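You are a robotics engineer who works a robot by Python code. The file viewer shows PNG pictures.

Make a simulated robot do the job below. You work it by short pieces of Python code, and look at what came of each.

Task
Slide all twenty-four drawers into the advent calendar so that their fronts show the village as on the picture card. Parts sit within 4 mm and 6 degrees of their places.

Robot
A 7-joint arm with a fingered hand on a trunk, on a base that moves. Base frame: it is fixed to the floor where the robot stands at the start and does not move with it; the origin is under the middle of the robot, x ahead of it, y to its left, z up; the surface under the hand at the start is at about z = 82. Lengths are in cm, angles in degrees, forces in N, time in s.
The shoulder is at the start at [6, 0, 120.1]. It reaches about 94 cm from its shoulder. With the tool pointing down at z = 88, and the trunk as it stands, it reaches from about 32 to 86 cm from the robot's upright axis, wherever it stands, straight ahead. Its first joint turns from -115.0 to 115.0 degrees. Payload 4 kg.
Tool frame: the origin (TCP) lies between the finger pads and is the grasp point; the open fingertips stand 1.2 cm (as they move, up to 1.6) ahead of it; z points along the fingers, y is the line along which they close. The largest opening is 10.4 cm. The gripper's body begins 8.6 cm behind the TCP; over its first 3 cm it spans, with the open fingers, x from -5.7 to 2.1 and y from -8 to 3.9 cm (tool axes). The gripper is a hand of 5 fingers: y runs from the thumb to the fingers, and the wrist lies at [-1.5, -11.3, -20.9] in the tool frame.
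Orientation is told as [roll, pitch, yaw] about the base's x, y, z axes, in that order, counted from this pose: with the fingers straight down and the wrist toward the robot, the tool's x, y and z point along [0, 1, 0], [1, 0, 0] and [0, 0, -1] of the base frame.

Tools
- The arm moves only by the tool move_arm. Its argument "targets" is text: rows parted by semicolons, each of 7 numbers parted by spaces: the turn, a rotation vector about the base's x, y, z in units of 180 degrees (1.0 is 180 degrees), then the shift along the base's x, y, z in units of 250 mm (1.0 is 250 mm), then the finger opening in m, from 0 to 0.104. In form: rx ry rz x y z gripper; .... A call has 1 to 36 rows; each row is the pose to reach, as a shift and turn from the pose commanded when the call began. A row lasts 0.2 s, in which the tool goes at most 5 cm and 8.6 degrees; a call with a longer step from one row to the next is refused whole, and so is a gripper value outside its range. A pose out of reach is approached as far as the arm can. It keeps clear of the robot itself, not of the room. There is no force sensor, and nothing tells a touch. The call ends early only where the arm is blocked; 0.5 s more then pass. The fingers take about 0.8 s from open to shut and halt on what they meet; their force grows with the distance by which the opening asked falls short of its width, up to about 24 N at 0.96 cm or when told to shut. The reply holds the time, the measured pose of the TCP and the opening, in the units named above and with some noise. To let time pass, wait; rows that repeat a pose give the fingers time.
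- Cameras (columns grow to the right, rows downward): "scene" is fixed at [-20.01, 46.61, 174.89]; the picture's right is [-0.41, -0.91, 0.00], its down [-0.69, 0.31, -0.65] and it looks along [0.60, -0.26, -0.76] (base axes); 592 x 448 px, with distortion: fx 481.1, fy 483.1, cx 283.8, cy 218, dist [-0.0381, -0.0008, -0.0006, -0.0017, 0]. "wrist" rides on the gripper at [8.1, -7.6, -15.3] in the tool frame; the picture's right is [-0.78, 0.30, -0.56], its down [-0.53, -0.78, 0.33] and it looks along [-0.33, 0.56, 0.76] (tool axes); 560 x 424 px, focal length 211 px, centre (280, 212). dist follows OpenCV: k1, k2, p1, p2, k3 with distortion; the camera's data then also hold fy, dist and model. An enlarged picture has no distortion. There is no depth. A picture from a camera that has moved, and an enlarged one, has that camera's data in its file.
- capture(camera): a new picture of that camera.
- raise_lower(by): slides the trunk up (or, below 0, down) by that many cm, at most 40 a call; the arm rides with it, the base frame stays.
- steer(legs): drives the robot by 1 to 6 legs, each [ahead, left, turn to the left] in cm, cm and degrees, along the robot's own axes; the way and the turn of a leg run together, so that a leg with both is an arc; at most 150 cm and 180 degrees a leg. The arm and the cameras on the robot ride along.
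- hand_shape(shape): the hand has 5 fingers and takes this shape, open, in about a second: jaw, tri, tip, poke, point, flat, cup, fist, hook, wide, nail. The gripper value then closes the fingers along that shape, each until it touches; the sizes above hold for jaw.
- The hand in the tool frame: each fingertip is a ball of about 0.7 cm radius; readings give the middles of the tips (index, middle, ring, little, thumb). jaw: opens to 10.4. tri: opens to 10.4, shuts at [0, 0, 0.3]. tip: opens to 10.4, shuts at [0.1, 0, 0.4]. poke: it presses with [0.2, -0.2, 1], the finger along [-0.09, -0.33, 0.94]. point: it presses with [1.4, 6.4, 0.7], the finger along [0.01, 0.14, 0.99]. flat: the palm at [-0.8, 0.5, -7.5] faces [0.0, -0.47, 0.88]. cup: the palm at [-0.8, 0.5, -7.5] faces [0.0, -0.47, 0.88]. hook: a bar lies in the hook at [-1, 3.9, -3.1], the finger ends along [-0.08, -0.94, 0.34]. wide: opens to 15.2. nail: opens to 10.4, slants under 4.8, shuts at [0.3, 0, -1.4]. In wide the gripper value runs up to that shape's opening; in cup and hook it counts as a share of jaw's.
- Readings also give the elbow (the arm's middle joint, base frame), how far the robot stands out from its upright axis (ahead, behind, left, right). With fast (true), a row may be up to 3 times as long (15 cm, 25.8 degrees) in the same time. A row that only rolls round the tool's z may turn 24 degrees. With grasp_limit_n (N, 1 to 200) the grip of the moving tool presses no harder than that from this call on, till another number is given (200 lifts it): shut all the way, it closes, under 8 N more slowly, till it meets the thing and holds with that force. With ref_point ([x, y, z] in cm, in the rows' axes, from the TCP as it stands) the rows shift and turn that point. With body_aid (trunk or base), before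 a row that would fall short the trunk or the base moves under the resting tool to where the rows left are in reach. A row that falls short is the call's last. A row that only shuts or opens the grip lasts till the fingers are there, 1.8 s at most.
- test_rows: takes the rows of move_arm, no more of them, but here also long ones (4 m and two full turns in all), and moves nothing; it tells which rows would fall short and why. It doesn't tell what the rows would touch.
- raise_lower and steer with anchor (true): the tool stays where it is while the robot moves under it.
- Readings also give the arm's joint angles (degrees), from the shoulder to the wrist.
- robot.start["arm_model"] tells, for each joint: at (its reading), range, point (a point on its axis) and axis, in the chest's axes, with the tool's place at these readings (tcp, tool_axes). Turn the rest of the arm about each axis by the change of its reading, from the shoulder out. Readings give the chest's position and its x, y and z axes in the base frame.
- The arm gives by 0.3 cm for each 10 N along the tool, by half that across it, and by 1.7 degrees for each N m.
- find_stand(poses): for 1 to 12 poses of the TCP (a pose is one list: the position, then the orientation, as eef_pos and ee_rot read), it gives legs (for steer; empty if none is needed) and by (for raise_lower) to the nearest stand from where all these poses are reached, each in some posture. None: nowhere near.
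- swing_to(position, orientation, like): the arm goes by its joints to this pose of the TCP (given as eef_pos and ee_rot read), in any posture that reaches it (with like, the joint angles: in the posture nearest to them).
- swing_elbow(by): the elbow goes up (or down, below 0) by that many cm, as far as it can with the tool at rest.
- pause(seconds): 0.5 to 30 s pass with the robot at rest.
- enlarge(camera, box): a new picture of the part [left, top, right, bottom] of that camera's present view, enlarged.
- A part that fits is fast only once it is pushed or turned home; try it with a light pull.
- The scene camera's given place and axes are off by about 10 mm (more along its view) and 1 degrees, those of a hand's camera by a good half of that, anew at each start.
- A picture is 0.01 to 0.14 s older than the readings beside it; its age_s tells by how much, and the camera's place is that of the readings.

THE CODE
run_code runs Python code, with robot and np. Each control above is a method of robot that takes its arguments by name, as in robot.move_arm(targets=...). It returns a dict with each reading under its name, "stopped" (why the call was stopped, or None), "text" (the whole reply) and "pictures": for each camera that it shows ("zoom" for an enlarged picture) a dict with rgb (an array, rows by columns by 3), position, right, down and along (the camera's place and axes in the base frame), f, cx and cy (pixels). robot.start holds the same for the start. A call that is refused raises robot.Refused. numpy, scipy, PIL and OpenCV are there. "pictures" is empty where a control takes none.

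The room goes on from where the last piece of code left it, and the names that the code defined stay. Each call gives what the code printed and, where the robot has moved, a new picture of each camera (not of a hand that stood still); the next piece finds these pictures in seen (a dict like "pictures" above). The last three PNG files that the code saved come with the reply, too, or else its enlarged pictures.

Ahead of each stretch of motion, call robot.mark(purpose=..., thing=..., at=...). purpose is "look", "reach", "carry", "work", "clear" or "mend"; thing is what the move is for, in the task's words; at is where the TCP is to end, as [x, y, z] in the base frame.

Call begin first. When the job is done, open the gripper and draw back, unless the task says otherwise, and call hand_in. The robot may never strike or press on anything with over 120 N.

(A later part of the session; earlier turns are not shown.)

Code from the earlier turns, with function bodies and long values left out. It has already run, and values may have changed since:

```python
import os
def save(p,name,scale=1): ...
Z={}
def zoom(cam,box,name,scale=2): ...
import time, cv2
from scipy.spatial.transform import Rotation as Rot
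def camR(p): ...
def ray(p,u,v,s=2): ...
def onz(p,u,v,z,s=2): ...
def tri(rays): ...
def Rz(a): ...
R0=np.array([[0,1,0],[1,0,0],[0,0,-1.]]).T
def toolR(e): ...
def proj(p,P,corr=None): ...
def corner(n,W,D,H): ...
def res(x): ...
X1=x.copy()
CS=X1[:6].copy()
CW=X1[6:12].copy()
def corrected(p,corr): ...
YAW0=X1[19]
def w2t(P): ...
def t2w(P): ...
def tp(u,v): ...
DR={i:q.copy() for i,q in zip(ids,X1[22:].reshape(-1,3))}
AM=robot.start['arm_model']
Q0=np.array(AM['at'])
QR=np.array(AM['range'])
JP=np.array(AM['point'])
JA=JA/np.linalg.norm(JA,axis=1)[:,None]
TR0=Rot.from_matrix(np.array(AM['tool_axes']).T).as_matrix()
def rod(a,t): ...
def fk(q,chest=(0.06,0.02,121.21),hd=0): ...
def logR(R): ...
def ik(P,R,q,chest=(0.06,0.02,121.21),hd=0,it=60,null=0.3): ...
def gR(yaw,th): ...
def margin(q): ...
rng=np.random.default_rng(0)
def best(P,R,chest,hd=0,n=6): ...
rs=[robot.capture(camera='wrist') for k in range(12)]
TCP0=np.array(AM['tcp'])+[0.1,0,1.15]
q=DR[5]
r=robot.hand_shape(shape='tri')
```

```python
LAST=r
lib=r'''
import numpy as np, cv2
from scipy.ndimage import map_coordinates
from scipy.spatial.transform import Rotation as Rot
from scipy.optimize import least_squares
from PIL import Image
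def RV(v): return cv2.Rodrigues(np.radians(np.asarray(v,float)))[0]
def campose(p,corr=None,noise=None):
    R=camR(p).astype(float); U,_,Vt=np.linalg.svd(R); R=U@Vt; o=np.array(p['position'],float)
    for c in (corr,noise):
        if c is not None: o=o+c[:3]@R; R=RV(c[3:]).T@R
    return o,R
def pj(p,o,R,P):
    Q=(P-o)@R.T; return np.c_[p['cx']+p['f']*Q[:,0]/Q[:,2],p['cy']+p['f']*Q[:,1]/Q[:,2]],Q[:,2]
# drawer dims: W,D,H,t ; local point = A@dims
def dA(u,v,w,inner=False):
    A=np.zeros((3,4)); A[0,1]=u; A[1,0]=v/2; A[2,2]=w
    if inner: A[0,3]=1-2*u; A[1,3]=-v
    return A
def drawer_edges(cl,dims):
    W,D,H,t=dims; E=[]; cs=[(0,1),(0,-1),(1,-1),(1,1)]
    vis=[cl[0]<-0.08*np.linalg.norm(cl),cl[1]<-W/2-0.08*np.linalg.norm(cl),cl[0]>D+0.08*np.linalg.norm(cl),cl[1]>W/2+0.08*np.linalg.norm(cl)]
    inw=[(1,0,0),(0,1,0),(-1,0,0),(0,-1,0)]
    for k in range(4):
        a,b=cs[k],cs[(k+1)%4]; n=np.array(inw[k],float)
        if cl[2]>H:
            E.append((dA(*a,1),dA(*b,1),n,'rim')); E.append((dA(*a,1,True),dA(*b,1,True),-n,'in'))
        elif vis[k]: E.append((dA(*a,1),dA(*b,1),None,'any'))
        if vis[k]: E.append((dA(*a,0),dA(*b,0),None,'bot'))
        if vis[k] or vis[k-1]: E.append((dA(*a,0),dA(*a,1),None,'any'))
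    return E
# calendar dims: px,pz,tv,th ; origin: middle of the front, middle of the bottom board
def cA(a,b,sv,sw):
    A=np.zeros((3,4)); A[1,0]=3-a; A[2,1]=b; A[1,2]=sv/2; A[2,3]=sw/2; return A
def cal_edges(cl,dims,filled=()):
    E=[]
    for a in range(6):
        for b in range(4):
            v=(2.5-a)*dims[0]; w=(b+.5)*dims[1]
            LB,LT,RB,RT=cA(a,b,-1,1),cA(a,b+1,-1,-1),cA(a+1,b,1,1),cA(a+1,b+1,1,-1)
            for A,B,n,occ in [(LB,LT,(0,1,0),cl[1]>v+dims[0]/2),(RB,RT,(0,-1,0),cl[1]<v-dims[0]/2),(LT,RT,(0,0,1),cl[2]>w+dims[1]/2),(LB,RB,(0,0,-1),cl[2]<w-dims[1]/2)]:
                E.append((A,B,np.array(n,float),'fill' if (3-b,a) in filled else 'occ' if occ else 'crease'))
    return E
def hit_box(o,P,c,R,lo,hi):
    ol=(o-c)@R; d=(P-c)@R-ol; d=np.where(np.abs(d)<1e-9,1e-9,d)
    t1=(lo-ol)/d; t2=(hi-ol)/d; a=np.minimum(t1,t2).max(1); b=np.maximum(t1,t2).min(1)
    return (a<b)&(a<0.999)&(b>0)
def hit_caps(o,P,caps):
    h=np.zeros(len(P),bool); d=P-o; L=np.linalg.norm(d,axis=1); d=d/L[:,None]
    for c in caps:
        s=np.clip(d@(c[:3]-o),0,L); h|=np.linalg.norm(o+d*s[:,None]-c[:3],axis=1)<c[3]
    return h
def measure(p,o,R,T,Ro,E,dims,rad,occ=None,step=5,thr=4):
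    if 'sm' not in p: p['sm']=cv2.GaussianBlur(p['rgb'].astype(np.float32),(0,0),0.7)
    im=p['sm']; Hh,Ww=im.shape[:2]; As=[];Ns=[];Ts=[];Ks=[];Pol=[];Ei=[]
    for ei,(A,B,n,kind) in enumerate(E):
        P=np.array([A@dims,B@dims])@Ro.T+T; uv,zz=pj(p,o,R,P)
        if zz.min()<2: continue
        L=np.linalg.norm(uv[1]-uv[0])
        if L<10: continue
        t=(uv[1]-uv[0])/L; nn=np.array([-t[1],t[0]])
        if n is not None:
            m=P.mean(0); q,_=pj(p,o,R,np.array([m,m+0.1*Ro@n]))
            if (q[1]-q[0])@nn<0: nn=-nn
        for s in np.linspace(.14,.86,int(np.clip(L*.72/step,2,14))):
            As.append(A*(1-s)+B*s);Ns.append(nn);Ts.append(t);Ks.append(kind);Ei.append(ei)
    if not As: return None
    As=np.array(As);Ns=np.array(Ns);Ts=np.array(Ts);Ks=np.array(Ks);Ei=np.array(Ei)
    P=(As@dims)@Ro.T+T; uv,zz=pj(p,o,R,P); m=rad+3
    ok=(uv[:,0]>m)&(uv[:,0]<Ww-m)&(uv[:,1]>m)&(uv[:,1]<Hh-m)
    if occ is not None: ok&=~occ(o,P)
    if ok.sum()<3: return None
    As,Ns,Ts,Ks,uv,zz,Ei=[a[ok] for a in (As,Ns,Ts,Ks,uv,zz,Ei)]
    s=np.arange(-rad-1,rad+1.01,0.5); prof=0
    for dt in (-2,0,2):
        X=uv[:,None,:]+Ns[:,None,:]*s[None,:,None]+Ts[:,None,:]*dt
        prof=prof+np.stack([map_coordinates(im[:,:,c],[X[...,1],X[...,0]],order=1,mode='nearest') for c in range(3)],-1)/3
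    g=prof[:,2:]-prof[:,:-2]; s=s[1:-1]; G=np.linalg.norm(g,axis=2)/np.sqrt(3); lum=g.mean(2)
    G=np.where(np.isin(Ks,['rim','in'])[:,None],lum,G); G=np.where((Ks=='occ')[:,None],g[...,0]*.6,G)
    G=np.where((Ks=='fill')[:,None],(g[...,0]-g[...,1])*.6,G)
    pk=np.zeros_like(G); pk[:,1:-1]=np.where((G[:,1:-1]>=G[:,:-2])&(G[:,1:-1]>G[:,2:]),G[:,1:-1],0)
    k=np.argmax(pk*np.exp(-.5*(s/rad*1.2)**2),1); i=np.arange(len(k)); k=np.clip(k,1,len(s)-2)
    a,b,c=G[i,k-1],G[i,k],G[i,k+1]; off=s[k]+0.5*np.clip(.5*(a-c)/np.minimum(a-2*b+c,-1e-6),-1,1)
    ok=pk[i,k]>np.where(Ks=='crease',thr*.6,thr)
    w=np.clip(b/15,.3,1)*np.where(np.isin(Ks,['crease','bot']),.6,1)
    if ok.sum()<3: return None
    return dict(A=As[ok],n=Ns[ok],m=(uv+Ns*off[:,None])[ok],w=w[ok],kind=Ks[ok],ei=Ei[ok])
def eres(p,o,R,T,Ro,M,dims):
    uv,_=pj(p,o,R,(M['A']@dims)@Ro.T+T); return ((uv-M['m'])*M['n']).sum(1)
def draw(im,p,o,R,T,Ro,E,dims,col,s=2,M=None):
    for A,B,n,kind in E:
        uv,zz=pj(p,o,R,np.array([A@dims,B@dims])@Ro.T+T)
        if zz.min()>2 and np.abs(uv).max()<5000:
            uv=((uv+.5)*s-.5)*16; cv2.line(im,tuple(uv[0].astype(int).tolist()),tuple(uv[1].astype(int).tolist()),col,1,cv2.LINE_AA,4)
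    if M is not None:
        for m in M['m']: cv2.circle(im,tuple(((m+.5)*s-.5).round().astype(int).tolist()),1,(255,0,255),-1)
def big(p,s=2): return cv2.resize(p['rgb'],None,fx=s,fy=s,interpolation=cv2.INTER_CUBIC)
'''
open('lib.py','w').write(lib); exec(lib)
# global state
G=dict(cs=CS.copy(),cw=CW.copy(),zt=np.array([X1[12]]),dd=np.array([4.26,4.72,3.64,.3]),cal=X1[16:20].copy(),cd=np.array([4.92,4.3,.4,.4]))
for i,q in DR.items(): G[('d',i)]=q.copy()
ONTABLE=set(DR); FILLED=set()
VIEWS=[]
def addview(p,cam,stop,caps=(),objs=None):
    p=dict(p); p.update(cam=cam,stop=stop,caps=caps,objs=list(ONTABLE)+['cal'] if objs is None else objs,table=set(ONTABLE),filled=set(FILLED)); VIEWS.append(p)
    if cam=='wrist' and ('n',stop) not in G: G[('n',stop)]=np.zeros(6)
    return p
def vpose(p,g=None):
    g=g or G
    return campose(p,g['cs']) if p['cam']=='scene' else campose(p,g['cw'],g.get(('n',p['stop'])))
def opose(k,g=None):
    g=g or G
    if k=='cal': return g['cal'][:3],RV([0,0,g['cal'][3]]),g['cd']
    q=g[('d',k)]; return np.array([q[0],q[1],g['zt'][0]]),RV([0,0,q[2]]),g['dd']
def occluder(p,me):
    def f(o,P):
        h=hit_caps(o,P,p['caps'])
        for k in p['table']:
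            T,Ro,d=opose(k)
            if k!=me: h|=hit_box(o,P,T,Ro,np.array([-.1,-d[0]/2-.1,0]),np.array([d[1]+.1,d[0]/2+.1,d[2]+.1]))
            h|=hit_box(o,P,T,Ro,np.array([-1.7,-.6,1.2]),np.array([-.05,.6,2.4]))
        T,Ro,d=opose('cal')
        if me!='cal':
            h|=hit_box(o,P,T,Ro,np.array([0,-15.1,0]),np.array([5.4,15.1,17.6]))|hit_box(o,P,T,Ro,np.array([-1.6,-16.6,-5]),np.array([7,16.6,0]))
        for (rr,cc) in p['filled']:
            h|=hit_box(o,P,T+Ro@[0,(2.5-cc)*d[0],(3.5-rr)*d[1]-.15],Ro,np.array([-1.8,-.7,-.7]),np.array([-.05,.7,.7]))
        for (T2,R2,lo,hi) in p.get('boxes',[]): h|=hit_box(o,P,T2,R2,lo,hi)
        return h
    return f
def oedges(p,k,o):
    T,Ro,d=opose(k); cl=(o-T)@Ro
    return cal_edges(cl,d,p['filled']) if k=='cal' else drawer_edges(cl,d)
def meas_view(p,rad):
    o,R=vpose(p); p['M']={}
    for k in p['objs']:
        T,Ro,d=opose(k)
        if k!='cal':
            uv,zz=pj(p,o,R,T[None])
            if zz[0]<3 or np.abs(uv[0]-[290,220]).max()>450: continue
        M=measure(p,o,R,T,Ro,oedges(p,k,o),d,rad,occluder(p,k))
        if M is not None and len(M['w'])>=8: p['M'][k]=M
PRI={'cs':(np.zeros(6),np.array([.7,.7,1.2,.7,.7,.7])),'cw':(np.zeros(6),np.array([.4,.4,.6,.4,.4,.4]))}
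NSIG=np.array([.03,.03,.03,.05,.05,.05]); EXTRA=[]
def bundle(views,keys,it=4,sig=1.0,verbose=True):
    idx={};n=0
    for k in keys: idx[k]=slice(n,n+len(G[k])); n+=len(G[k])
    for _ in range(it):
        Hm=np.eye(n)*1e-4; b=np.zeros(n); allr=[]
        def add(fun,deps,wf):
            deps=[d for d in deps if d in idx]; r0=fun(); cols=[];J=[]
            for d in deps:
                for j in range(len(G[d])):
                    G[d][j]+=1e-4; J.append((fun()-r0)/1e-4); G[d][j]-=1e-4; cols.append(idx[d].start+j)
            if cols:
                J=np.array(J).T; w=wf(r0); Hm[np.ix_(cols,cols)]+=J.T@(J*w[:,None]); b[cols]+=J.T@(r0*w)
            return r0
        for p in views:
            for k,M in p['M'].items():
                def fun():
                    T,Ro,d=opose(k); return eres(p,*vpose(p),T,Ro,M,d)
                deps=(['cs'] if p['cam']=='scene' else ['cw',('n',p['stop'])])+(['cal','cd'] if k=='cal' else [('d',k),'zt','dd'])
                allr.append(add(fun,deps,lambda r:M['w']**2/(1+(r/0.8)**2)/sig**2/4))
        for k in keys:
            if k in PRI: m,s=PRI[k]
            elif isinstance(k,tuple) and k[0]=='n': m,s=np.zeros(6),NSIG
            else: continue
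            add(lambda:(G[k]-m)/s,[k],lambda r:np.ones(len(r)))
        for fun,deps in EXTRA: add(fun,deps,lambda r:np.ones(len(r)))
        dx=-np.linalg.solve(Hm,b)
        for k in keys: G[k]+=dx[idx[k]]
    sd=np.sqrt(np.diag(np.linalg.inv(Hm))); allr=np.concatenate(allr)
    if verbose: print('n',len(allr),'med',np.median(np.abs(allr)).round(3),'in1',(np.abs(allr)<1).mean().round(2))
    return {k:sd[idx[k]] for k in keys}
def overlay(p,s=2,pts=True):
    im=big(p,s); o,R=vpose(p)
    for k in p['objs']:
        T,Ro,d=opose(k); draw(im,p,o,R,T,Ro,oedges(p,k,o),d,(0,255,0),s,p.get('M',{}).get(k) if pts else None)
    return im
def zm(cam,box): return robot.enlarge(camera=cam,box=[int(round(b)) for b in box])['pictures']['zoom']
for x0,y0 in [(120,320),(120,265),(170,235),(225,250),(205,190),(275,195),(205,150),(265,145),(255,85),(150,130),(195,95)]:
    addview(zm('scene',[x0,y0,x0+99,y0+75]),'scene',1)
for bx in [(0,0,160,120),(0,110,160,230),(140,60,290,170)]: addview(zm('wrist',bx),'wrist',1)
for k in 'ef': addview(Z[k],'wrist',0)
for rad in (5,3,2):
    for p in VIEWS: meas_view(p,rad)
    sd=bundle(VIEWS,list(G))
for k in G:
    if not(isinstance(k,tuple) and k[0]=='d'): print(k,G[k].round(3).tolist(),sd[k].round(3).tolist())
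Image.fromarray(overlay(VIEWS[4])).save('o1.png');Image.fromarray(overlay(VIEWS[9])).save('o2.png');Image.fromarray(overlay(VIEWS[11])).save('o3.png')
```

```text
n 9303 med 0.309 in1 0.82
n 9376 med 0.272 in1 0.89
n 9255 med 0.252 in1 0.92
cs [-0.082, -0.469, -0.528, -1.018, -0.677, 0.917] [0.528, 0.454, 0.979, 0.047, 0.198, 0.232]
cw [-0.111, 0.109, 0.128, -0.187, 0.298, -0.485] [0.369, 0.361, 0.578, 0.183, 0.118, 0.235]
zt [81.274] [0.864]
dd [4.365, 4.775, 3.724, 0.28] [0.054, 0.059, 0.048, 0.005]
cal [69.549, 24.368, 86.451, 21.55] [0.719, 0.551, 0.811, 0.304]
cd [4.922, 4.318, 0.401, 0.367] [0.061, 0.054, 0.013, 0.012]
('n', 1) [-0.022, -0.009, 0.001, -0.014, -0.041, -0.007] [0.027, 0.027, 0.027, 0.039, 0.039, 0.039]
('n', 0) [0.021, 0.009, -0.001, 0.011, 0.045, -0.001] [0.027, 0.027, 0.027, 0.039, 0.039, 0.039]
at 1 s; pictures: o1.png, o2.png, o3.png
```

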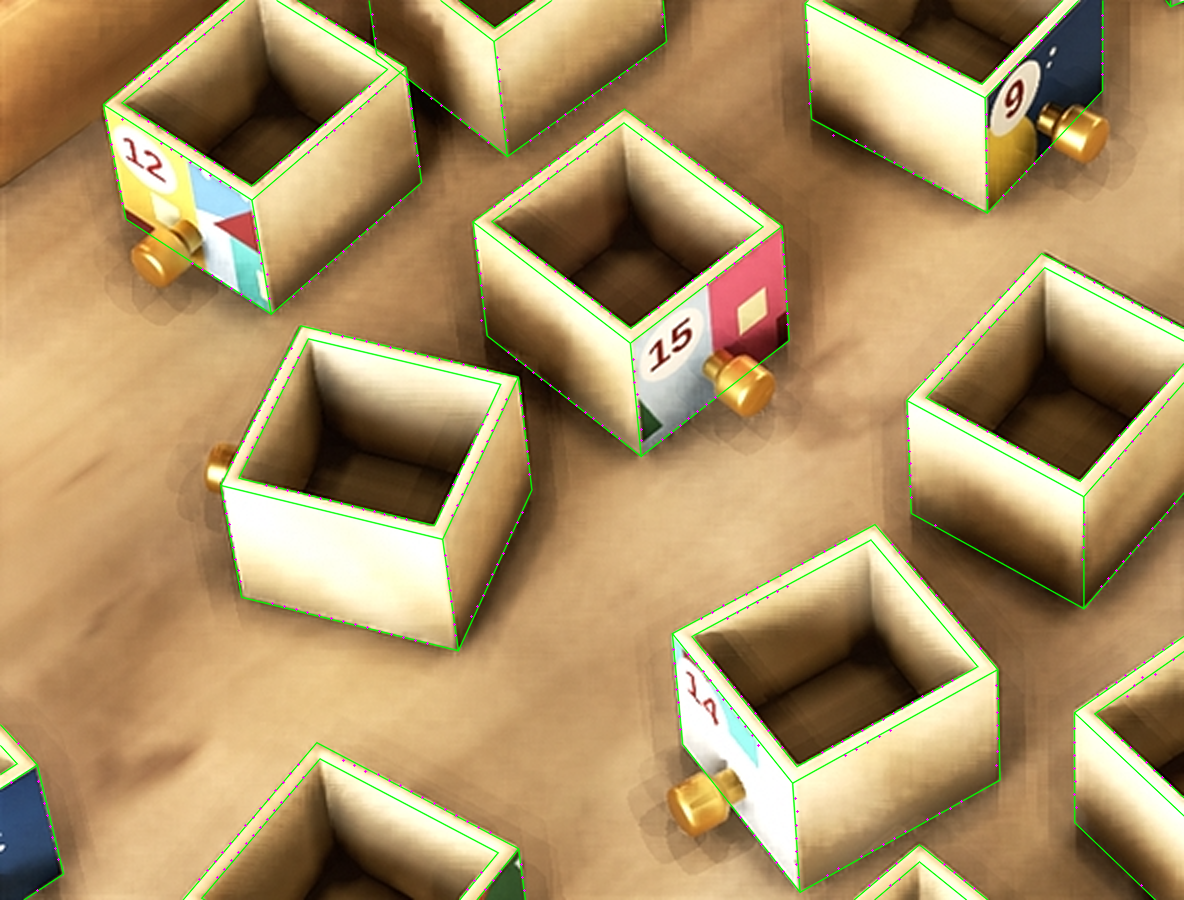

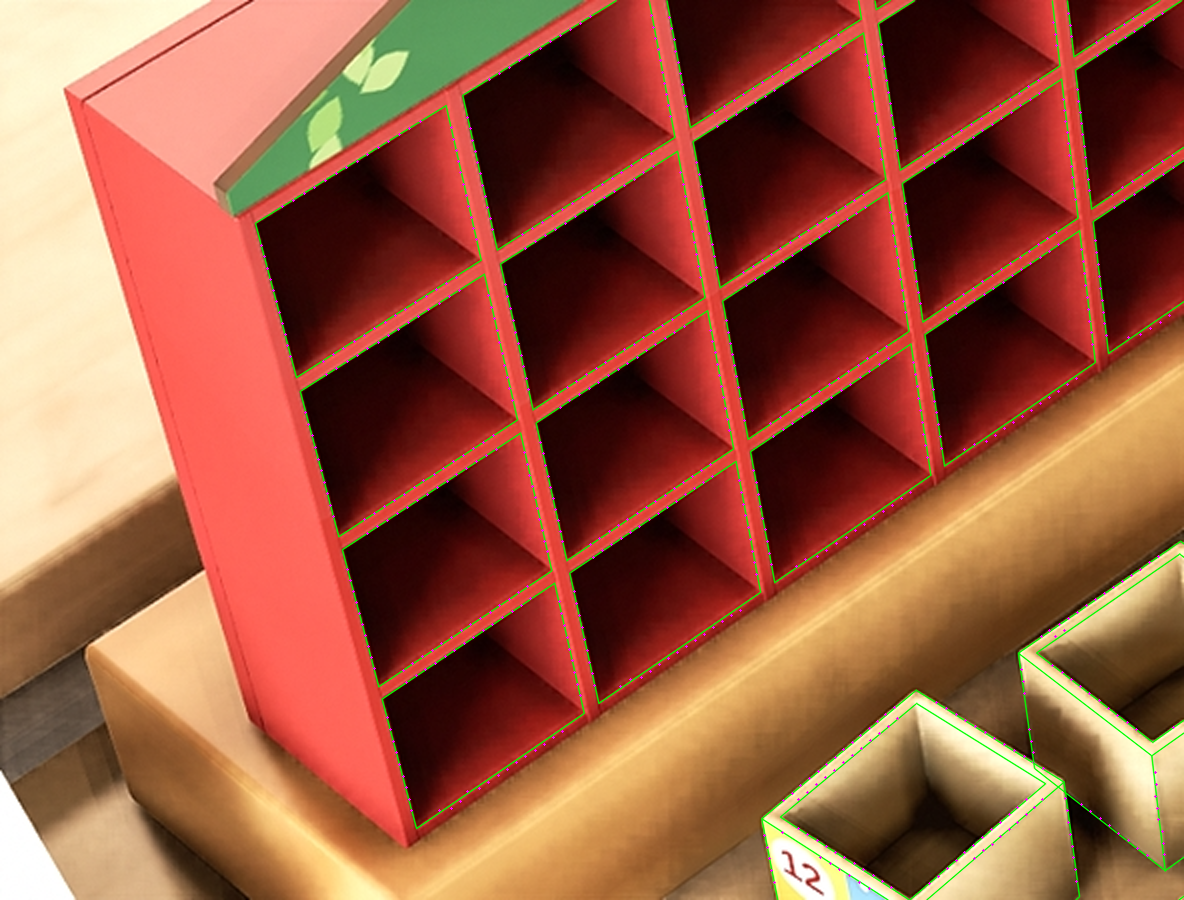

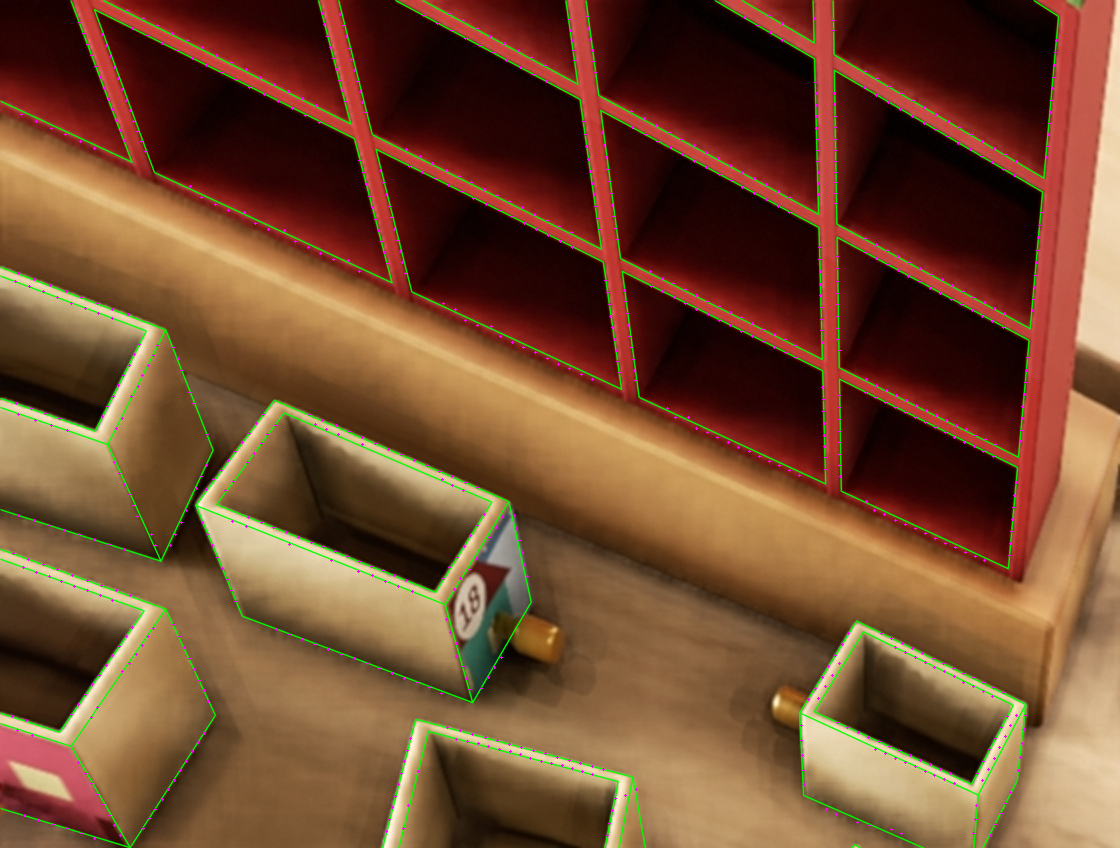

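```python
lib2=r'''
from scipy.spatial.transform import Slerp
from scipy.ndimage import gaussian_filter1d
LOG=[]
def note(r,cmd=True):
    global LAST
    LAST=r; w=r['pictures'].get('wrist') if r.get('pictures') else None
    LOG.append(dict(P=np.array(r['eef_pos']),R=toolR(r['ee_rot']),q=np.array(r['joint angles']),chest=r['chest position'],cmd=(CMD[0].copy(),CMD[1].copy()),cam=None if w is None else campose(w),t=r['t'],ft=np.array(r['fingertips']),g=r['gripper_width']))
def ang(A,B): return np.degrees(np.linalg.norm(logR(A@B.T)))
def WP(P,R,g=None,v=1.0,r=2.0): return dict(P=np.array(P,float),R=R,g=g,v=v,r=r)
def plan(wps,start=None,acc=0.45,endv=0.12):
    """flowing path through waypoints; v = share of the top speed on the way to that point, r = rounding (cm) at it"""
    P0,Ra,g0=start or CMD
    pts=[WP(P0,Ra,g0)]+wps
    for i in range(1,len(pts)):
        if pts[i]['g'] is None: pts[i]['g']=pts[i-1]['g']
    X=[];q0=None
    for p in pts:
        q=Rot.from_matrix(p['R']).as_quat()
        if q0 is not None and q@q0<0: q=-q
        q0=q; X.append(np.r_[p['P'],q,p['g']])
    X=np.array(X); L=[max(np.linalg.norm(X[i+1,:3]-X[i,:3]),ang(pts[i+1]['R'],pts[i]['R'])*4.7/8.1,abs(X[i+1,7]-X[i,7])*.5,1e-3) for i in range(len(X)-1)]
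    def at(i,s):
        a,b=X[i],X[i+1]; x=a+(b-a)*s; om=np.arccos(np.clip(a[3:7]@b[3:7],-1,1))
        if om>1e-4: x[3:7]=(np.sin((1-s)*om)*a[3:7]+np.sin(s*om)*b[3:7])/np.sin(om)
        return x
    D=[];V=[]; rr=[0]+[min(pts[i]['r'],L[i-1]*.5,L[i]*.5) for i in range(1,len(X)-1)]+[0]
    for i in range(len(L)):
        for s in np.linspace(rr[i]/L[i],1-rr[i+1]/L[i],40): D.append(at(i,s)); V.append(pts[i+1]['v'])
        if rr[i+1]>0:
            a,b=at(i,1-rr[i+1]/L[i]),at(i+1,rr[i+1]/L[i+1])
            for s in np.linspace(0,1,20)[1:-1]: D.append((1-s)**2*a+2*s*(1-s)*X[i+1]+s*s*b); V.append(pts[i+1]['v']*(1-s)+pts[i+2]['v']*s)
    D=np.array(D);V=np.array(V); D[:,3:7]/=np.linalg.norm(D[:,3:7],axis=1)[:,None]
    da=2*np.degrees(np.linalg.norm(np.diff(D[:,3:7],axis=0),axis=1))
    ds=np.maximum.reduce([np.linalg.norm(np.diff(D[:,:3],axis=0),axis=1)/4.7,da/8.1,np.abs(np.diff(D[:,7]))/9.4,np.full(len(da),1e-7)])
    V[0]=min(V[0],.15);V[-1]=min(V[-1],endv)
    for i in range(1,len(V)): V[i]=min(V[i],np.sqrt(V[i-1]**2+2*acc*ds[i-1]))
    for i in range(len(V)-2,-1,-1): V[i]=min(V[i],np.sqrt(V[i+1]**2+2*acc*.7*ds[i]))
    T=np.r_[0,np.cumsum(ds/((V[1:]+V[:-1])/2))]; n=max(1,int(np.ceil(T[-1]-.02))); out=[]
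    for t in np.linspace(0,T[-1],n+1)[1:]:
        x=np.array([np.interp(t,T,D[:,k]) for k in range(8)]); out.append((x[:3],Rot.from_quat(x[3:7]).as_matrix(),x[7]))
    return out
def rowtext(rows):
    return '; '.join(' '.join('%.5f'%a for a in np.r_[Rot.from_matrix(R@CMD[1].T).as_rotvec()/np.pi,(P-CMD[0])/25,np.clip(g,0,10.4)/100]) for P,R,g in rows)
def run(rows,**kw):
    global CMD
    while rows:
        n=len(rows) if len(rows)<=36 else int(np.ceil(len(rows)/np.ceil(len(rows)/36)))
        part,rows=rows[:n],rows[n:]
        r=robot.move_arm(targets=rowtext(part),**kw); CMD=[part[-1][0].copy(),part[-1][1].copy(),part[-1][2]]; note(r)
        e=np.array(r['eef_pos'])-CMD[0]; a=ang(toolR(r['ee_rot']),CMD[1])
        if r['stopped'] or np.linalg.norm(e)>0.8 or a>2: print('!!',r['text']); raise RuntimeError('move fell short')
    return r
def calT(): return G['cal'][:3],RV([0,0,G['cal'][3]])
def c2w(p): T,R=calT(); return np.array([T[0],T[1],G['zt'][0]])+R@np.asarray(p,float)
def w2c(P): T,R=calT(); return (np.asarray(P,float)-[T[0],T[1],G['zt'][0]])@R
def chain(pts,rad):
    out=[]
    for a,b,ra,rb in zip(pts[:-1],pts[1:],rad[:-1],rad[1:]):
        a,b=np.array(a,float),np.array(b,float); n=int(np.ceil(np.linalg.norm(b-a)/(.6*min(ra,rb))))+1
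        out+=[np.r_[a+(b-a)*s,ra+(rb-ra)*s] for s in np.linspace(0,1,n)]
    return out
def handS(g):
    h=g/2+.7; k=1-g/10.2; z=.3+2.0*k*(1-k); S=[]
    S+=chain([(1.4,2.7,-8),(1.2,3.2+.2*g,-3.7),(1.0,h+.3+.9*k,z-2.1),(.8,h,z)],[1.1,1.1,.95,.72])
    S+=chain([(-.8,2.9,-8),(-.8,3.6+.28*g,-3.9),(-.9,h+.7+.9*k,z-2.1),(-.9,h,z)],[1.1,1.1,.95,.72])
    S+=chain([(-2.9,2.6,-8),(-2.8,2.3,-3.4),(-2.6,-.1,-3.1),(-2.5,-.8,-5.1)],[1.1,1.1,.95,.72])
    S+=chain([(-4.7,1.9,-8.6),(-4.4,1.9,-4.2),(-4,-.3,-3.6),(-3.5,-.85,-5.5)],[1.1,1.1,.95,.72])
    S+=chain([(.6,-3.8,-10.5),(.4,-3.4-.16*g,-6.5),(.2,-h-1.6*k*k-.3*k,z-2.6),(0,-h,z)],[1.7,1.5,1.05,.75])
    for x in (.6,-1.7,-4): S+=chain([(x,2,-9),(x*.7-.5,-4.5,-13.5)],[1.7,2.2])
    S+=chain([(-1.5,-7,-15),(-1.5,-11.3,-20.7)],[4.2,5.6])
    S.append(np.array([8.4,-8.2,-16.1,2.6])); S+=chain([(8.4,-8.2,-16.1),(3,-10,-18.5)],[1.5,1.5])
    return np.array(S)
def boxes(skip=()):
    T,R=calT(); z=G['zt'][0]; B=[('cal',T,R,[0,-15,-.2],[5.4,15,17.5]),('gable',T,R,[0,-8,17],[.5,8,23.5]),('gable2',T,R,[0,-15,17],[.5,15,20.8]),('plinth',T,R,[-1.6,-16.6,-5.2],[7,16.6,-.2])]
    O=c2w([0,0,0]); B+=[('table',O,R,[-39,-85,-5],[12,50,0]),('table2',O,R,[13,-85,-5],[70,70,4])]+[(n,O,R@Rx,np.array(lo),np.array(hi)) if o is None else (n,c2w(o),R@Rx,lo,hi) for n,o,Rx,lo,hi in STATIC]
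    for k in ONTABLE:
        if k in skip: continue
        Td,Rd,d=opose(k); B+=[(k,Td,Rd,[0,-d[0]/2,0],[d[1],d[0]/2,d[2]]),('k%s'%k,Td,Rd,[-1.6,-.55,1.3],[0,.55,2.4])]
    for rr,cc in FILLED: B.append(('knob%d%d'%(rr,cc),T+R@[0,(2.5-cc)*G['cd'][0],(3.5-rr)*G['cd'][1]-.1],R,[-1.6,-.55,-.55],[0,.55,.55]))
    return B
def clear(rows,skip=(),held=None,sim=True,show=4):
    """smallest gaps of hand, arm and held drawer to the things, and the joint margins of my own arm model"""
    B=boxes(skip); best={}; q=np.array(LAST['joint angles']) if sim is True else sim; mm=999; worst=0
    for i,(P,R,g) in enumerate(rows):
        S=handS(max(g,4.3) if held is not None else g); C=S[:,:3]@R.T+P; rad=S[:,3]
        if held is not None:
            d=G['dd']; hp=np.array([[u,v,w] for u in (0,d[1]/2,d[1]) for v in (-d[0]/2,0,d[0]/2) for w in (0,d[2])]); C=np.r_[C,(hp@held[1].T+held[0])@R.T+P]; rad=np.r_[rad,np.zeros(len(hp))]
        if q is not None and q is not False:
            q,e,ps=ik(P,R,q,LAST['chest position'],LAST['robot x, y, heading'][2],it=14,null=0.15); mm=min(mm,margin(q)); worst=max(worst,e)
            A=np.array(chain([ps[5],ps[3]],[5.8,6.5])); C=np.r_[C,A[:,:3]]; rad=np.r_[rad,A[:,3]]
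        for n,T,Rb,lo,hi in B:
            l=(C-T)@Rb; dd=np.maximum(np.array(lo)-l,l-np.array(hi)); dist=np.linalg.norm(np.maximum(dd,0),axis=1)+np.minimum(dd.max(1),0)-rad; j=dist.argmin()
            if n not in best or dist[j]<best[n][0]: best[n]=(dist[j],i,((C[j]-P)@R).round(0).astype(int).tolist())
    o=sorted(best.items(),key=lambda a:a[1][0])
    if show: print(len(rows),'rows; gaps',[(n,round(float(v[0]),1),v[1],v[2]) for n,v in o[:show]],'margin',round(mm),'err',round(worst,2),None if q is None or q is False else q.round().astype(int).tolist())
    return o,q,mm,worst
'''
open('lib2.py','w').write(lib2); exec(lib2)
# sign and card from the scene picture
p=Z['full']; o,R=campose(p,G['cs']); pc=dict(p,position=o,right=R[0],down=R[1],along=R[2]); zt=G['zt'][0]
def tc(u,v,z=0): return w2c(onz(pc,u,v,zt+z))
print('sign base',tc(175,589),tc(345,463),'top',[(z,tc(68,447,z).round(1),tc(265,330,z).round(1)) for z in (10,13,16)])
print('card base',tc(707,215),tc(820,131),'top',[(z,tc(672,101,z).round(1),tc(797,28,z).round(1)) for z in (12,15,18)])
print('quoins',tc(566,252,1.5),tc(592,246,1.5),tc(625,188,1.5),tc(648,183,1.5),'bars',tc(574,282,1),tc(656,232,1),tc(616,306,1),tc(693,253,1),tc(209,586,1),tc(337,493,1))
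print('frame',tc(647,331,1.8),tc(767,403,1.8),tc(858,322,1.8),'tray',tc(712,234,1),tc(868,317,1),'table2',tc(305,360,4),tc(330,345,0))
for l in (robot.start,LAST):
    p_,r_,_,_=fk(l['joint angles'],l['chest position']); o,R=campose(l['pictures']['wrist'] if l is robot.start else Z['handw2']); Rt=toolR(l['ee_rot'])
    print(p_,l['eef_pos'],(o-l['eef_pos'])@Rt,(o-p_)@r_,(R@Rt).round(4).tolist())
```

```text
sign base [-2.04 46.32  0.  ] [-1.45 21.21  0.  ] top [(10, array([16.5, 45.7, 10. ]), array([16.2, 18.3, 10. ])), (13, array([13.2, 46. , 13. ]), array([12.9, 19.6, 13. ])), (16, array([10. , 46.2, 16. ]), array([ 9.7, 20.8, 16. ]))]
card base [ -3.1 -50.7   0. ] [ -2.63 -83.22   0.  ] top [(12, array([ 10.6, -57. ,  12. ]), array([  9.8, -90.2,  12. ])), (15, array([  7.5, -52.9,  15. ]), array([  6.7, -85. ,  15. ])), (18, array([  4.4, -48.9,  18. ]), array([  3.6, -79.8,  18. ]))]
quoins [  5.84 -27.13   1.5 ] [  3.9  -30.91   1.5 ] [ 10.16 -45.53   1.5 ] [  8.28 -49.14   1.5 ] bars [  0.51 -23.36   1.  ] [ -0.71 -40.76   1.  ] [ -7.65 -23.74   1.  ] [ -8.24 -40.72   1.  ] [-5.33 43.45  1.  ] [-5.33 25.14  1.  ]
frame [-14.93 -22.21   1.8 ] [-35.38 -22.71   1.8 ] [-35.51 -43.98   1.8 ] tray [ -7.47 -46.34   1.  ] [-35.64 -46.68   1.  ] table2 [13.72 15.45  4.  ] [17.5  9.5  0. ]
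[ 41.59 -21.37 115.75] [41.7, -21.38, 115.78] [  8.25  -7.75 -15.08] [  8.24  -7.62 -15.13] [[-0.7762, 0.2953, -0.5571], [-0.5345, -0.7769, 0.3329], [-0.3345, 0.5561, 0.7608]]
[ 41.51 -21.41 116.72] [41.56, -21.37, 116.57] [  8.24  -7.73 -15.29] [  8.25  -7.63 -15.18] [[-0.7754, 0.2946, -0.5585], [-0.5355, -0.7756, 0.3342], [-0.3347, 0.5582, 0.7592]]
at 1 s; pictures: none, as the robot has not moved
```

```python
Ry=lambda a: RV([0,a,0]); I3=np.eye(3)
STATIC=[('sign',[-1.9,33.7,0],Ry(35),[0,-12.7,0],[1,12.7,20.3]),('card',[-3.1,-67,0],Ry(28),[0,-16.5,0],[1,16.5,19.5]),('cardfoot',None,I3,[-3,-83,0],[9,-50.5,.4]),
 ('q1',None,I3,[4,-31.2,0],[5.9,-26.8,1.7]),('q2',None,I3,[8.2,-49.4,0],[10.2,-45.2,1.7]),('bar1',None,I3,[-.8,-41,0],[.7,-23.2,1.2]),('bar2',None,I3,[-8.8,-41,0],[-7.4,-23.4,1.2]),('bar3',None,I3,[-6.1,25,0],[-4.8,43.6,1.2]),
 ('frame',None,I3,[-35.6,-44.2,0],[-14.8,-22.1,2]),('tray',None,I3,[-35.8,-84,0],[-7.3,-46.2,2.6])]
CMD=[np.array([41.52,-21.39,116.7]),toolR([0,0,0]),10.2]
note(LAST)
TH=42; OPEN=6.2
def grasp_pose(k,th=TH,u=0.6,w=2.6):
    T,Ro,d=opose(k); return T+Ro@[u,0,w],gR(G[('d',k)][2],th),Ro
P,R,Ro=grasp_pose(5)
hov=P+Ro@[-2,0,6.5]
rows=plan([WP(hov+Ro@[-2,-4,6],R,OPEN,r=8),WP(hov,R,OPEN)])
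o=clear(rows); print(robot.test_rows(targets=rowtext(rows))['text'])
robot.mark(purpose='reach',thing='drawer 5',at=P.round(1).tolist())
r=run(rows); print(r['text']); print(CMD[0],Rot.from_matrix(CMD[1]@R0.T).as_euler('xyz',degrees=True))
```

```text
14 rows; gaps [(5, 4.0, 13, [-1, 4, 1]), (21, 4.6, 13, [0, -4, 1]), ('k5', 5.7, 13, [-1, 4, 1]), ('k21', 6.4, 13, [0, -4, 1])] margin 0 err 46.29 [20, 133, 73, 137, 164, 115, -172]
would fall short: row 6, 7, 8, 9, 10, 11, 12, 13, 14 (row 6: joint 4, 5 at its end (1 is at the shoulder); short by 1.6 cm and 3.0 degrees; the last pose is in reach with the trunk moved by 5.0 cm; with body_aid the robot looks for a place from which the rows are in reach)
fingertips at the last pose, as now bent (base frame): [[36.6, 9.9, 89.5], [35.5, 9.5, 88.3], [29.0, 14.6, 91.3], [27.9, 14.4, 90.9], [32.8, 21.0, 89.1]]
!! t: 3.1
eef_pos: [37.76, -6.91, 107.22]
ee_rot: [18.8, -7.1, -33.3]
gripper_width: 8.38
shape: tri
fingertips: [[0.91, 4.82, 0.33], [-0.91, 4.85, 0.4], [-2.48, -0.71, -5.55], [-3.63, -0.77, -6.13], [0.0, -4.82, 0.32]]
joint angles: [46.2, 1.5, 25.3, 151.2, 163.9, 20.4, -145.1]
elbow: [6.41, -0.56, 155.14]
out of reach, approached as far as the arm can: row 6 (row 6: joint 4, 5 at its end (1 is at the shoulder); short by 1.6 cm and 3.0 degrees)
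joints allow a turn about the tool's z of: [0.0, -260.0]
trunk travel left (down, up): [-78.1, 20.9]
robot x, y, heading: [0.32, 0.03, 0.1]
stands out: [43.3, 27.6, 27.6, 27.6]
chest position: [0.03, 0.07, 121.21]
chest axes: [[1.0, 0.0, -0.0004], [0.0, 1.0, -0.0005], [0.0004, 0.0005, 1.0]]
Traceback (most recent call last):
  File "code13", line 16, in <module>
    r=run(rows); print(r['text']); print(CMD[0],Rot.from_matrix(CMD[1]@R0.T).as_euler('xyz',degrees=True))
RuntimeError: move fell short
at 3 s; pictures: scene, wrist
```

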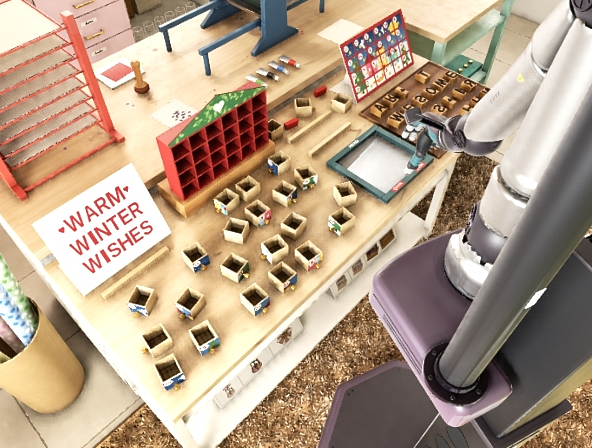

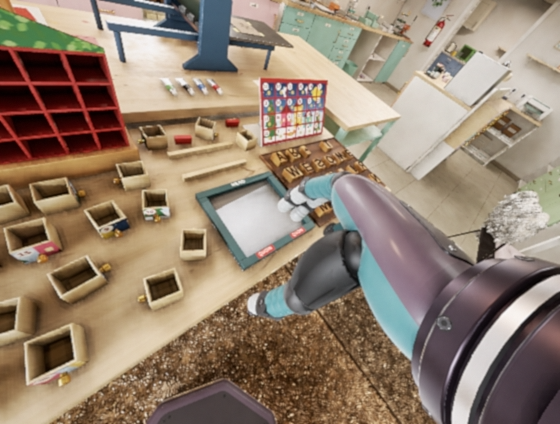

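```python
STOP=2
def caps_now(l=None,grow=.35):
    l=l or LOG[-1]; S=handS(l['g']); S=S[:-8]; S=S[np.linalg.norm(S[:,:3]-[8.2,-7.7,-15.2],axis=1)>S[:,3]+2]
    return np.c_[S[:,:3]@l['R'].T+l['P'],S[:,3]+grow]
def shoot(bxs,objs=None):
    return [addview(zm('wrist',b),'wrist',len(LOG),caps_now(),objs) for b in bxs]
def allkeys(): return [k for k in G]
def report(sd):
    for k in G:
        if k in sd and not(isinstance(k,tuple) and k[0] in 'dh'): print(k,G[k].round(3).tolist(),sd[k].round(3).tolist())
new=shoot([(0,50,150,163),(0,160,180,296),(0,260,180,396),(110,105,270,226)])
for rad in (8,4,2):
    for p in new: meas_view(p,rad)
    sd=bundle(VIEWS,allkeys(),it=3)
report(sd)
def g2R(yaw,th):
    s,c=np.sin(np.radians(th)),np.cos(np.radians(th))
    return Rz(yaw)@np.array([[-c,0,-s],[0,1,0],[s,0,-c]]).T
def bestN(P,R,chest,hd=0):
    out=[]
    for j1 in (-40,10):
      for j5 in (-90,90):
        for j7 in (-90,60):
            q,e,ps=ik(P,R,[j1,60,0,90,j5,-50,j7],chest,hd,it=45)
            if e<0.1 and q[5]<0: out.append((margin(q),q,ps))
    out.sort(key=lambda a:-a[0]); return out
CY=G['cal'][3]
for k in DR:
    q=G[('d',k)]; rel=(q[2]-CY+180)%360-180; T,Ro,d=opose(k); R=g2R(q[2],45) if rel<-45 else gR(q[2],42)
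    print(k,round(rel),[[(round(a[0]),a[1].round().astype(int).tolist()) for a in bestN(T+Ro@[.6,0,2.6],R,(0,0,z))[:1]] for z in (121.2,131)])
for f in (gR,g2R):
  for v in (12.3,-12.3):
    for z in (8,21):
        print(f.__name__,v,z,[[(round(a[0]),a[1].round().astype(int).tolist()) for a in bestN(c2w([0,v,z]),f(CY,44),(0,0,zz))[:1]] for zz in (121.2,131)])
Image.fromarray(overlay(new[2])).save('o1.png')
```

```text
n 11481 med 0.292 in1 0.86
n 11484 med 0.266 in1 0.89
n 11381 med 0.263 in1 0.9
cs [0.181, -0.613, -0.386, -1.006, -0.731, 0.865] [0.308, 0.373, 0.855, 0.035, 0.107, 0.13]
cw [0.012, 0.118, 0.106, -0.148, 0.303, -0.513] [0.135, 0.249, 0.528, 0.083, 0.082, 0.144]
zt [81.522] [0.72]
dd [4.358, 4.767, 3.711, 0.283] [0.04, 0.043, 0.036, 0.004]
cal [69.462, 24.219, 86.669, 21.617] [0.325, 0.258, 0.684, 0.174]
cd [4.911, 4.309, 0.407, 0.373] [0.044, 0.039, 0.01, 0.01]
('n', 1) [-0.02, -0.011, -0.008, 0.001, -0.055, -0.006] [0.027, 0.027, 0.025, 0.035, 0.037, 0.035]
('n', 0) [0.021, 0.008, -0.01, 0.03, 0.034, 0.0] [0.027, 0.027, 0.026, 0.036, 0.038, 0.037]
('n', 2) [-0.002, 0.004, 0.019, -0.032, 0.026, -0.002] [0.03, 0.03, 0.025, 0.04, 0.043, 0.038]
17 -62 [[(52, [-60, 84, 25, 56, 76, -62, -113])], [(38, [-58, 103, 38, 40, 60, -64, -115])]]
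8 -77 [[(45, [-63, 77, 19, 72, 88, -70, -96])], [(47, [-64, 92, 18, 59, 85, -68, -94])]]
U1 -99 [[(5, [-77, 105, 52, 7, 77, -97, -120])], []]
3 -12 [[(26, [-69, 82, 27, 68, 110, -89, 37])], [(27, [-70, 98, 29, 54, 104, -88, 37])]]
20 -14 [[(14, [-79, 94, 32, 36, 110, -101, 25])], []]
11 -6 [[(43, [-52, 79, 17, 70, 99, -72, 23])], [(44, [-53, 95, 18, 56, 95, -71, 24])]]
13 12 [[(49, [-56, 70, 9, 103, 79, -60, 46])], [(55, [-57, 86, 7, 91, 76, -60, 50])]]
24 -3 [[(42, [-62, 72, 19, 101, 99, -73, 51])], [(43, [-62, 88, 18, 89, 94, -72, 54])]]
21 0 [[(37, [-58, 70, 12, 115, 88, -65, 61])], [(50, [-59, 87, 11, 102, 83, -65, 65])]]
5 -6 [[(31, [-53, 70, 5, 121, 82, -60, 68])], [(45, [-54, 87, 5, 107, 79, -60, 72])]]
14 -102 [[(50, [-48, 69, 10, 95, 93, -65, -77])], [(51, [-49, 85, 9, 84, 90, -64, -73])]]
U2 -153 [[], []]
19 99 [[(54, [-1, 71, -8, 98, -82, -59, 72])], [(64, [8, 86, 2, 86, -86, -51, 67])]]
12 -85 [[(69, [-41, 76, 2, 71, 84, -46, -100])], [(56, [-36, 92, 12, 58, 73, -52, -99])]]
18 89 [[(68, [-5, 78, -4, 70, -85, -46, 98])], [(54, [-4, 93, -4, 56, -83, -46, 96])]]
15 0 [[(54, [-42, 70, -1, 98, 78, -50, 42])], [(65, [-43, 86, -1, 86, 76, -50, 46])]]
9 8 [[(46, [-21, 69, 4, 106, 45, -53, 48])], [(59, [-21, 85, 4, 93, 43, -55, 52])]]
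1 -95 [[(71, [-20, 76, 5, 73, 73, -44, -99])], [(58, [-6, 95, 30, 60, 50, -57, -105])]]
10 -18 [[(57, [-26, 71, -5, 95, 82, -46, 39])], [(68, [-27, 87, -5, 82, 80, -46, 44])]]
22 -99 [[(32, [-32, 67, 2, 120, 60, -60, -53])], [(45, [-34, 84, 0, 107, 58, -61, -48])]]
U3 153 [[(15, [34, 110, 86, 40, 127, -100, 115])], [(9, [19, 118, 94, 11, 117, -103, 99])]]
U4 -91 [[(36, [-8, 91, 20, 38, 77, -37, -133])], [(2, [-13, 114, 34, 4, 76, -34, -149])]]
6 51 [[], []]
U5 -171 [[], []]
gR 12.3 8 [[(55, [-38, 77, 14, 61, 91, -60, 5])], [(46, [-35, 93, 23, 48, 79, -62, 7])]]
gR 12.3 21 [[(54, [-38, 61, 12, 68, 101, -61, -4])], [(55, [-37, 73, 14, 63, 93, -60, 4])]]
gR -12.3 8 [[(72, [-16, 71, 6, 74, 73, -40, 14])], [(61, [-13, 86, 11, 63, 64, -44, 17])]]
gR -12.3 21 [[(71, [-17, 55, 4, 81, 88, -38, -2])], [(74, [-15, 67, 7, 76, 75, -41, 10])]]
g2R 12.3 8 [[(68, [-21, 71, 1, 70, -85, -36, -7])], [(57, [-15, 86, 13, 59, -91, -31, -14])]]
g2R 12.3 21 [[(72, [-26, 55, -8, 75, -92, -41, 9])], [(70, [-22, 66, 0, 72, -87, -37, -4])]]
g2R -12.3 8 [[(52, [0, 78, -5, 54, -104, -57, 2])], [(39, [-1, 92, -9, 41, -98, -57, 0])]]
g2R -12.3 21 [[(49, [-7, 64, -19, 60, -98, -66, 10])], [(54, [0, 73, -5, 56, -105, -58, 4])]]
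at 3 s; pictures: o1.png
```

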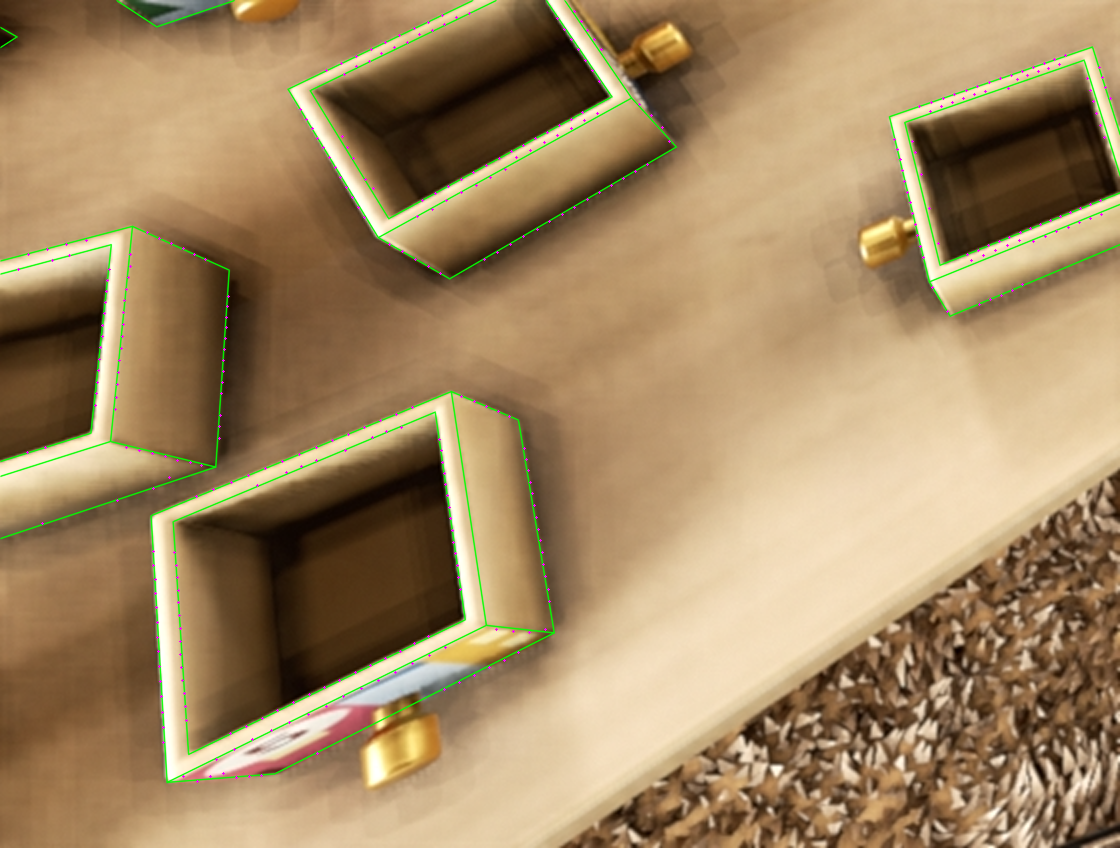

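```python
P,R,Ro=grasp_pose(5); hov=P+Ro@[-2.5,0,8]
qh=bestN(hov,R,LAST['chest position'])[0][1]; print(hov,qh)
qa=np.array(LAST['joint angles']); rows=[]
for s in np.linspace(0,1,16):
    p_,r_,ps,_=fk(qa+(qh-qa)*s); rows.append((p_,r_,8.4)); print(p_.round(),ps[5].round(),ps[3].round())
o=clear(rows,sim=False)
```

```text
[33.81 14.95 92.12] [-53.83  54.85   9.23 131.89  88.42 -61.07  63.82]
[ 37.  -7. 107.] [ 22.  -6. 124.] [  7.  -1. 155.]
[ 37.  -3. 105.] [ 23.  -5. 123.] [  8.  -2. 155.]
[ 36.   0. 103.] [ 24.  -3. 123.] [ 10.  -3. 155.]
[ 35.   3. 101.] [ 26.  -2. 122.] [ 13.  -3. 154.]
[ 33.   5. 100.] [ 26.   0. 121.] [ 15.  -3. 154.]
[31.  7. 98.] [ 27.   2. 120.] [ 17.  -3. 153.]
[30.  7. 96.] [ 27.   4. 119.] [ 19.  -1. 152.]
[29.  8. 95.] [ 27.   7. 118.] [ 22.   0. 151.]
[28.  8. 94.] [ 27.   9. 116.] [ 23.   2. 150.]
[28.  8. 93.] [ 27.  11. 115.] [ 25.   5. 149.]
[28.  8. 92.] [ 26.  14. 114.] [ 26.   7. 148.]
[29.  8. 91.] [ 25.  16. 112.] [ 26.  10. 147.]
[31.  8. 91.] [ 23.  18. 111.] [ 26.  14. 145.]
[32. 10. 91.] [ 21.  19. 109.] [ 26.  17. 144.]
[33. 12. 92.] [ 19.  21. 107.] [ 25.  20. 142.]
[34. 15. 92.] [ 17.  22. 106.] [ 23.  23. 140.]
16 rows; gaps [(5, 5.7, 14, [0, -5, 1]), (21, 5.9, 15, [0, -5, 1]), ('k5', 6.6, 14, [0, -5, 1]), ('k21', 7.4, 15, [0, -5, 1])] margin 999 err 0 None
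at 3 s; pictures: none, as the robot has not moved
```

```python
def eul(R): return Rot.from_matrix(R@R0.T).as_euler('xyz',degrees=True)
robot.mark(purpose='reach',thing='drawer 5',at=P.round(1).tolist())
r=robot.swing_to(position=hov.round(2).tolist(),orientation=eul(R).round(2).tolist(),like=qh.round(1).tolist())
CMD=[hov.round(2),toolR(eul(R).round(2)),8.4]; note(r); print(r['text']); print(CMD[0],eul(R))
new=shoot([(0,0,187,141),(0,130,187,271),(150,60,337,201),(150,190,337,331),(0,260,187,401)])
LOG[-1]['cam']=campose(new[0])
for rad in (12,6,3,2):
    for p in new: meas_view(p,rad)
    sd=bundle(VIEWS,allkeys(),it=3)
report(sd)
Image.fromarray(overlay(new[3])).save('o1.png')
```

```text
Traceback (most recent call last):
  File "code16", line 4, in <module>
    r=robot.swing_to(position=hov.round(2).tolist(),orientation=eul(R).round(2).tolist(),like=qh.round(1).tolist())
Refused: it found no way there; nothing moved
at 3 s; pictures: scene, wrist
```

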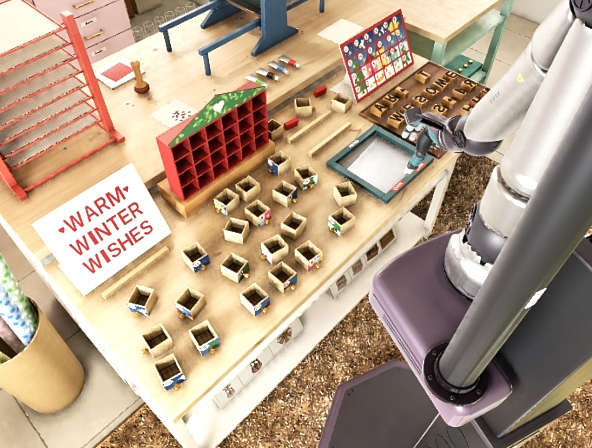

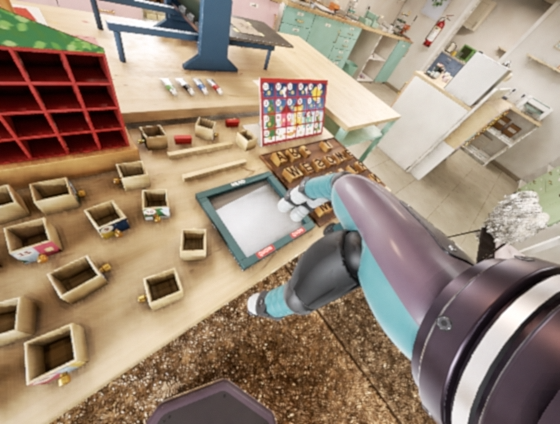

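```python
pc=dict(Z['full']); o,Rr=campose(pc,G['cs']); pc.update(position=o,right=Rr[0],down=Rr[1],along=Rr[2])
for z in (95,100,105): print(z,onz(pc,750,550,z),onz(pc,925,825,z),onz(pc,880,465,z),onz(pc,935,530,z))
def fs(poses): 
    r=robot.find_stand(poses=[np.r_[P,eul(R)].round(2).tolist() for P,R in poses]); return r['text']
print('hover5',fs([(hov,R)]))
for k in (5,21,24,3,20,13,11,15,9,10):
    P_,R_,Ro_=grasp_pose(k); print(k,fs([(P_,R_),(P_+Ro_@[-2,0,6],R_)]))
```

```text
95 [20.45  9.46 95.  ] [-8.7  10.45 95.  ] [23.92 -8.94 95.  ] [14.61 -8.92 95.  ]
100 [ 17.95  11.75 100.  ] [ -9.39  12.67 100.  ] [ 21.2   -5.51 100.  ] [ 12.47  -5.49 100.  ]
105 [ 15.45  14.04 105.  ] [-10.09  14.9  105.  ] [ 18.48  -2.08 105.  ] [ 10.33  -2.06 105.  ]
hover5 legs: []
by: 10.0
5 legs: []
by: -10.0
21 legs: []
by: 0.0
24 legs: []
by: 0.0
3 legs: []
by: -10.0
20 legs: [[0.0, 7.5, 0.0]]
by: -10.0
13 legs: []
by: 0.0
11 legs: []
by: 0.0
15 legs: []
by: 0.0
9 legs: []
by: 0.0
10 legs: []
by: 0.0
at 3 s; pictures: scene, wrist
```

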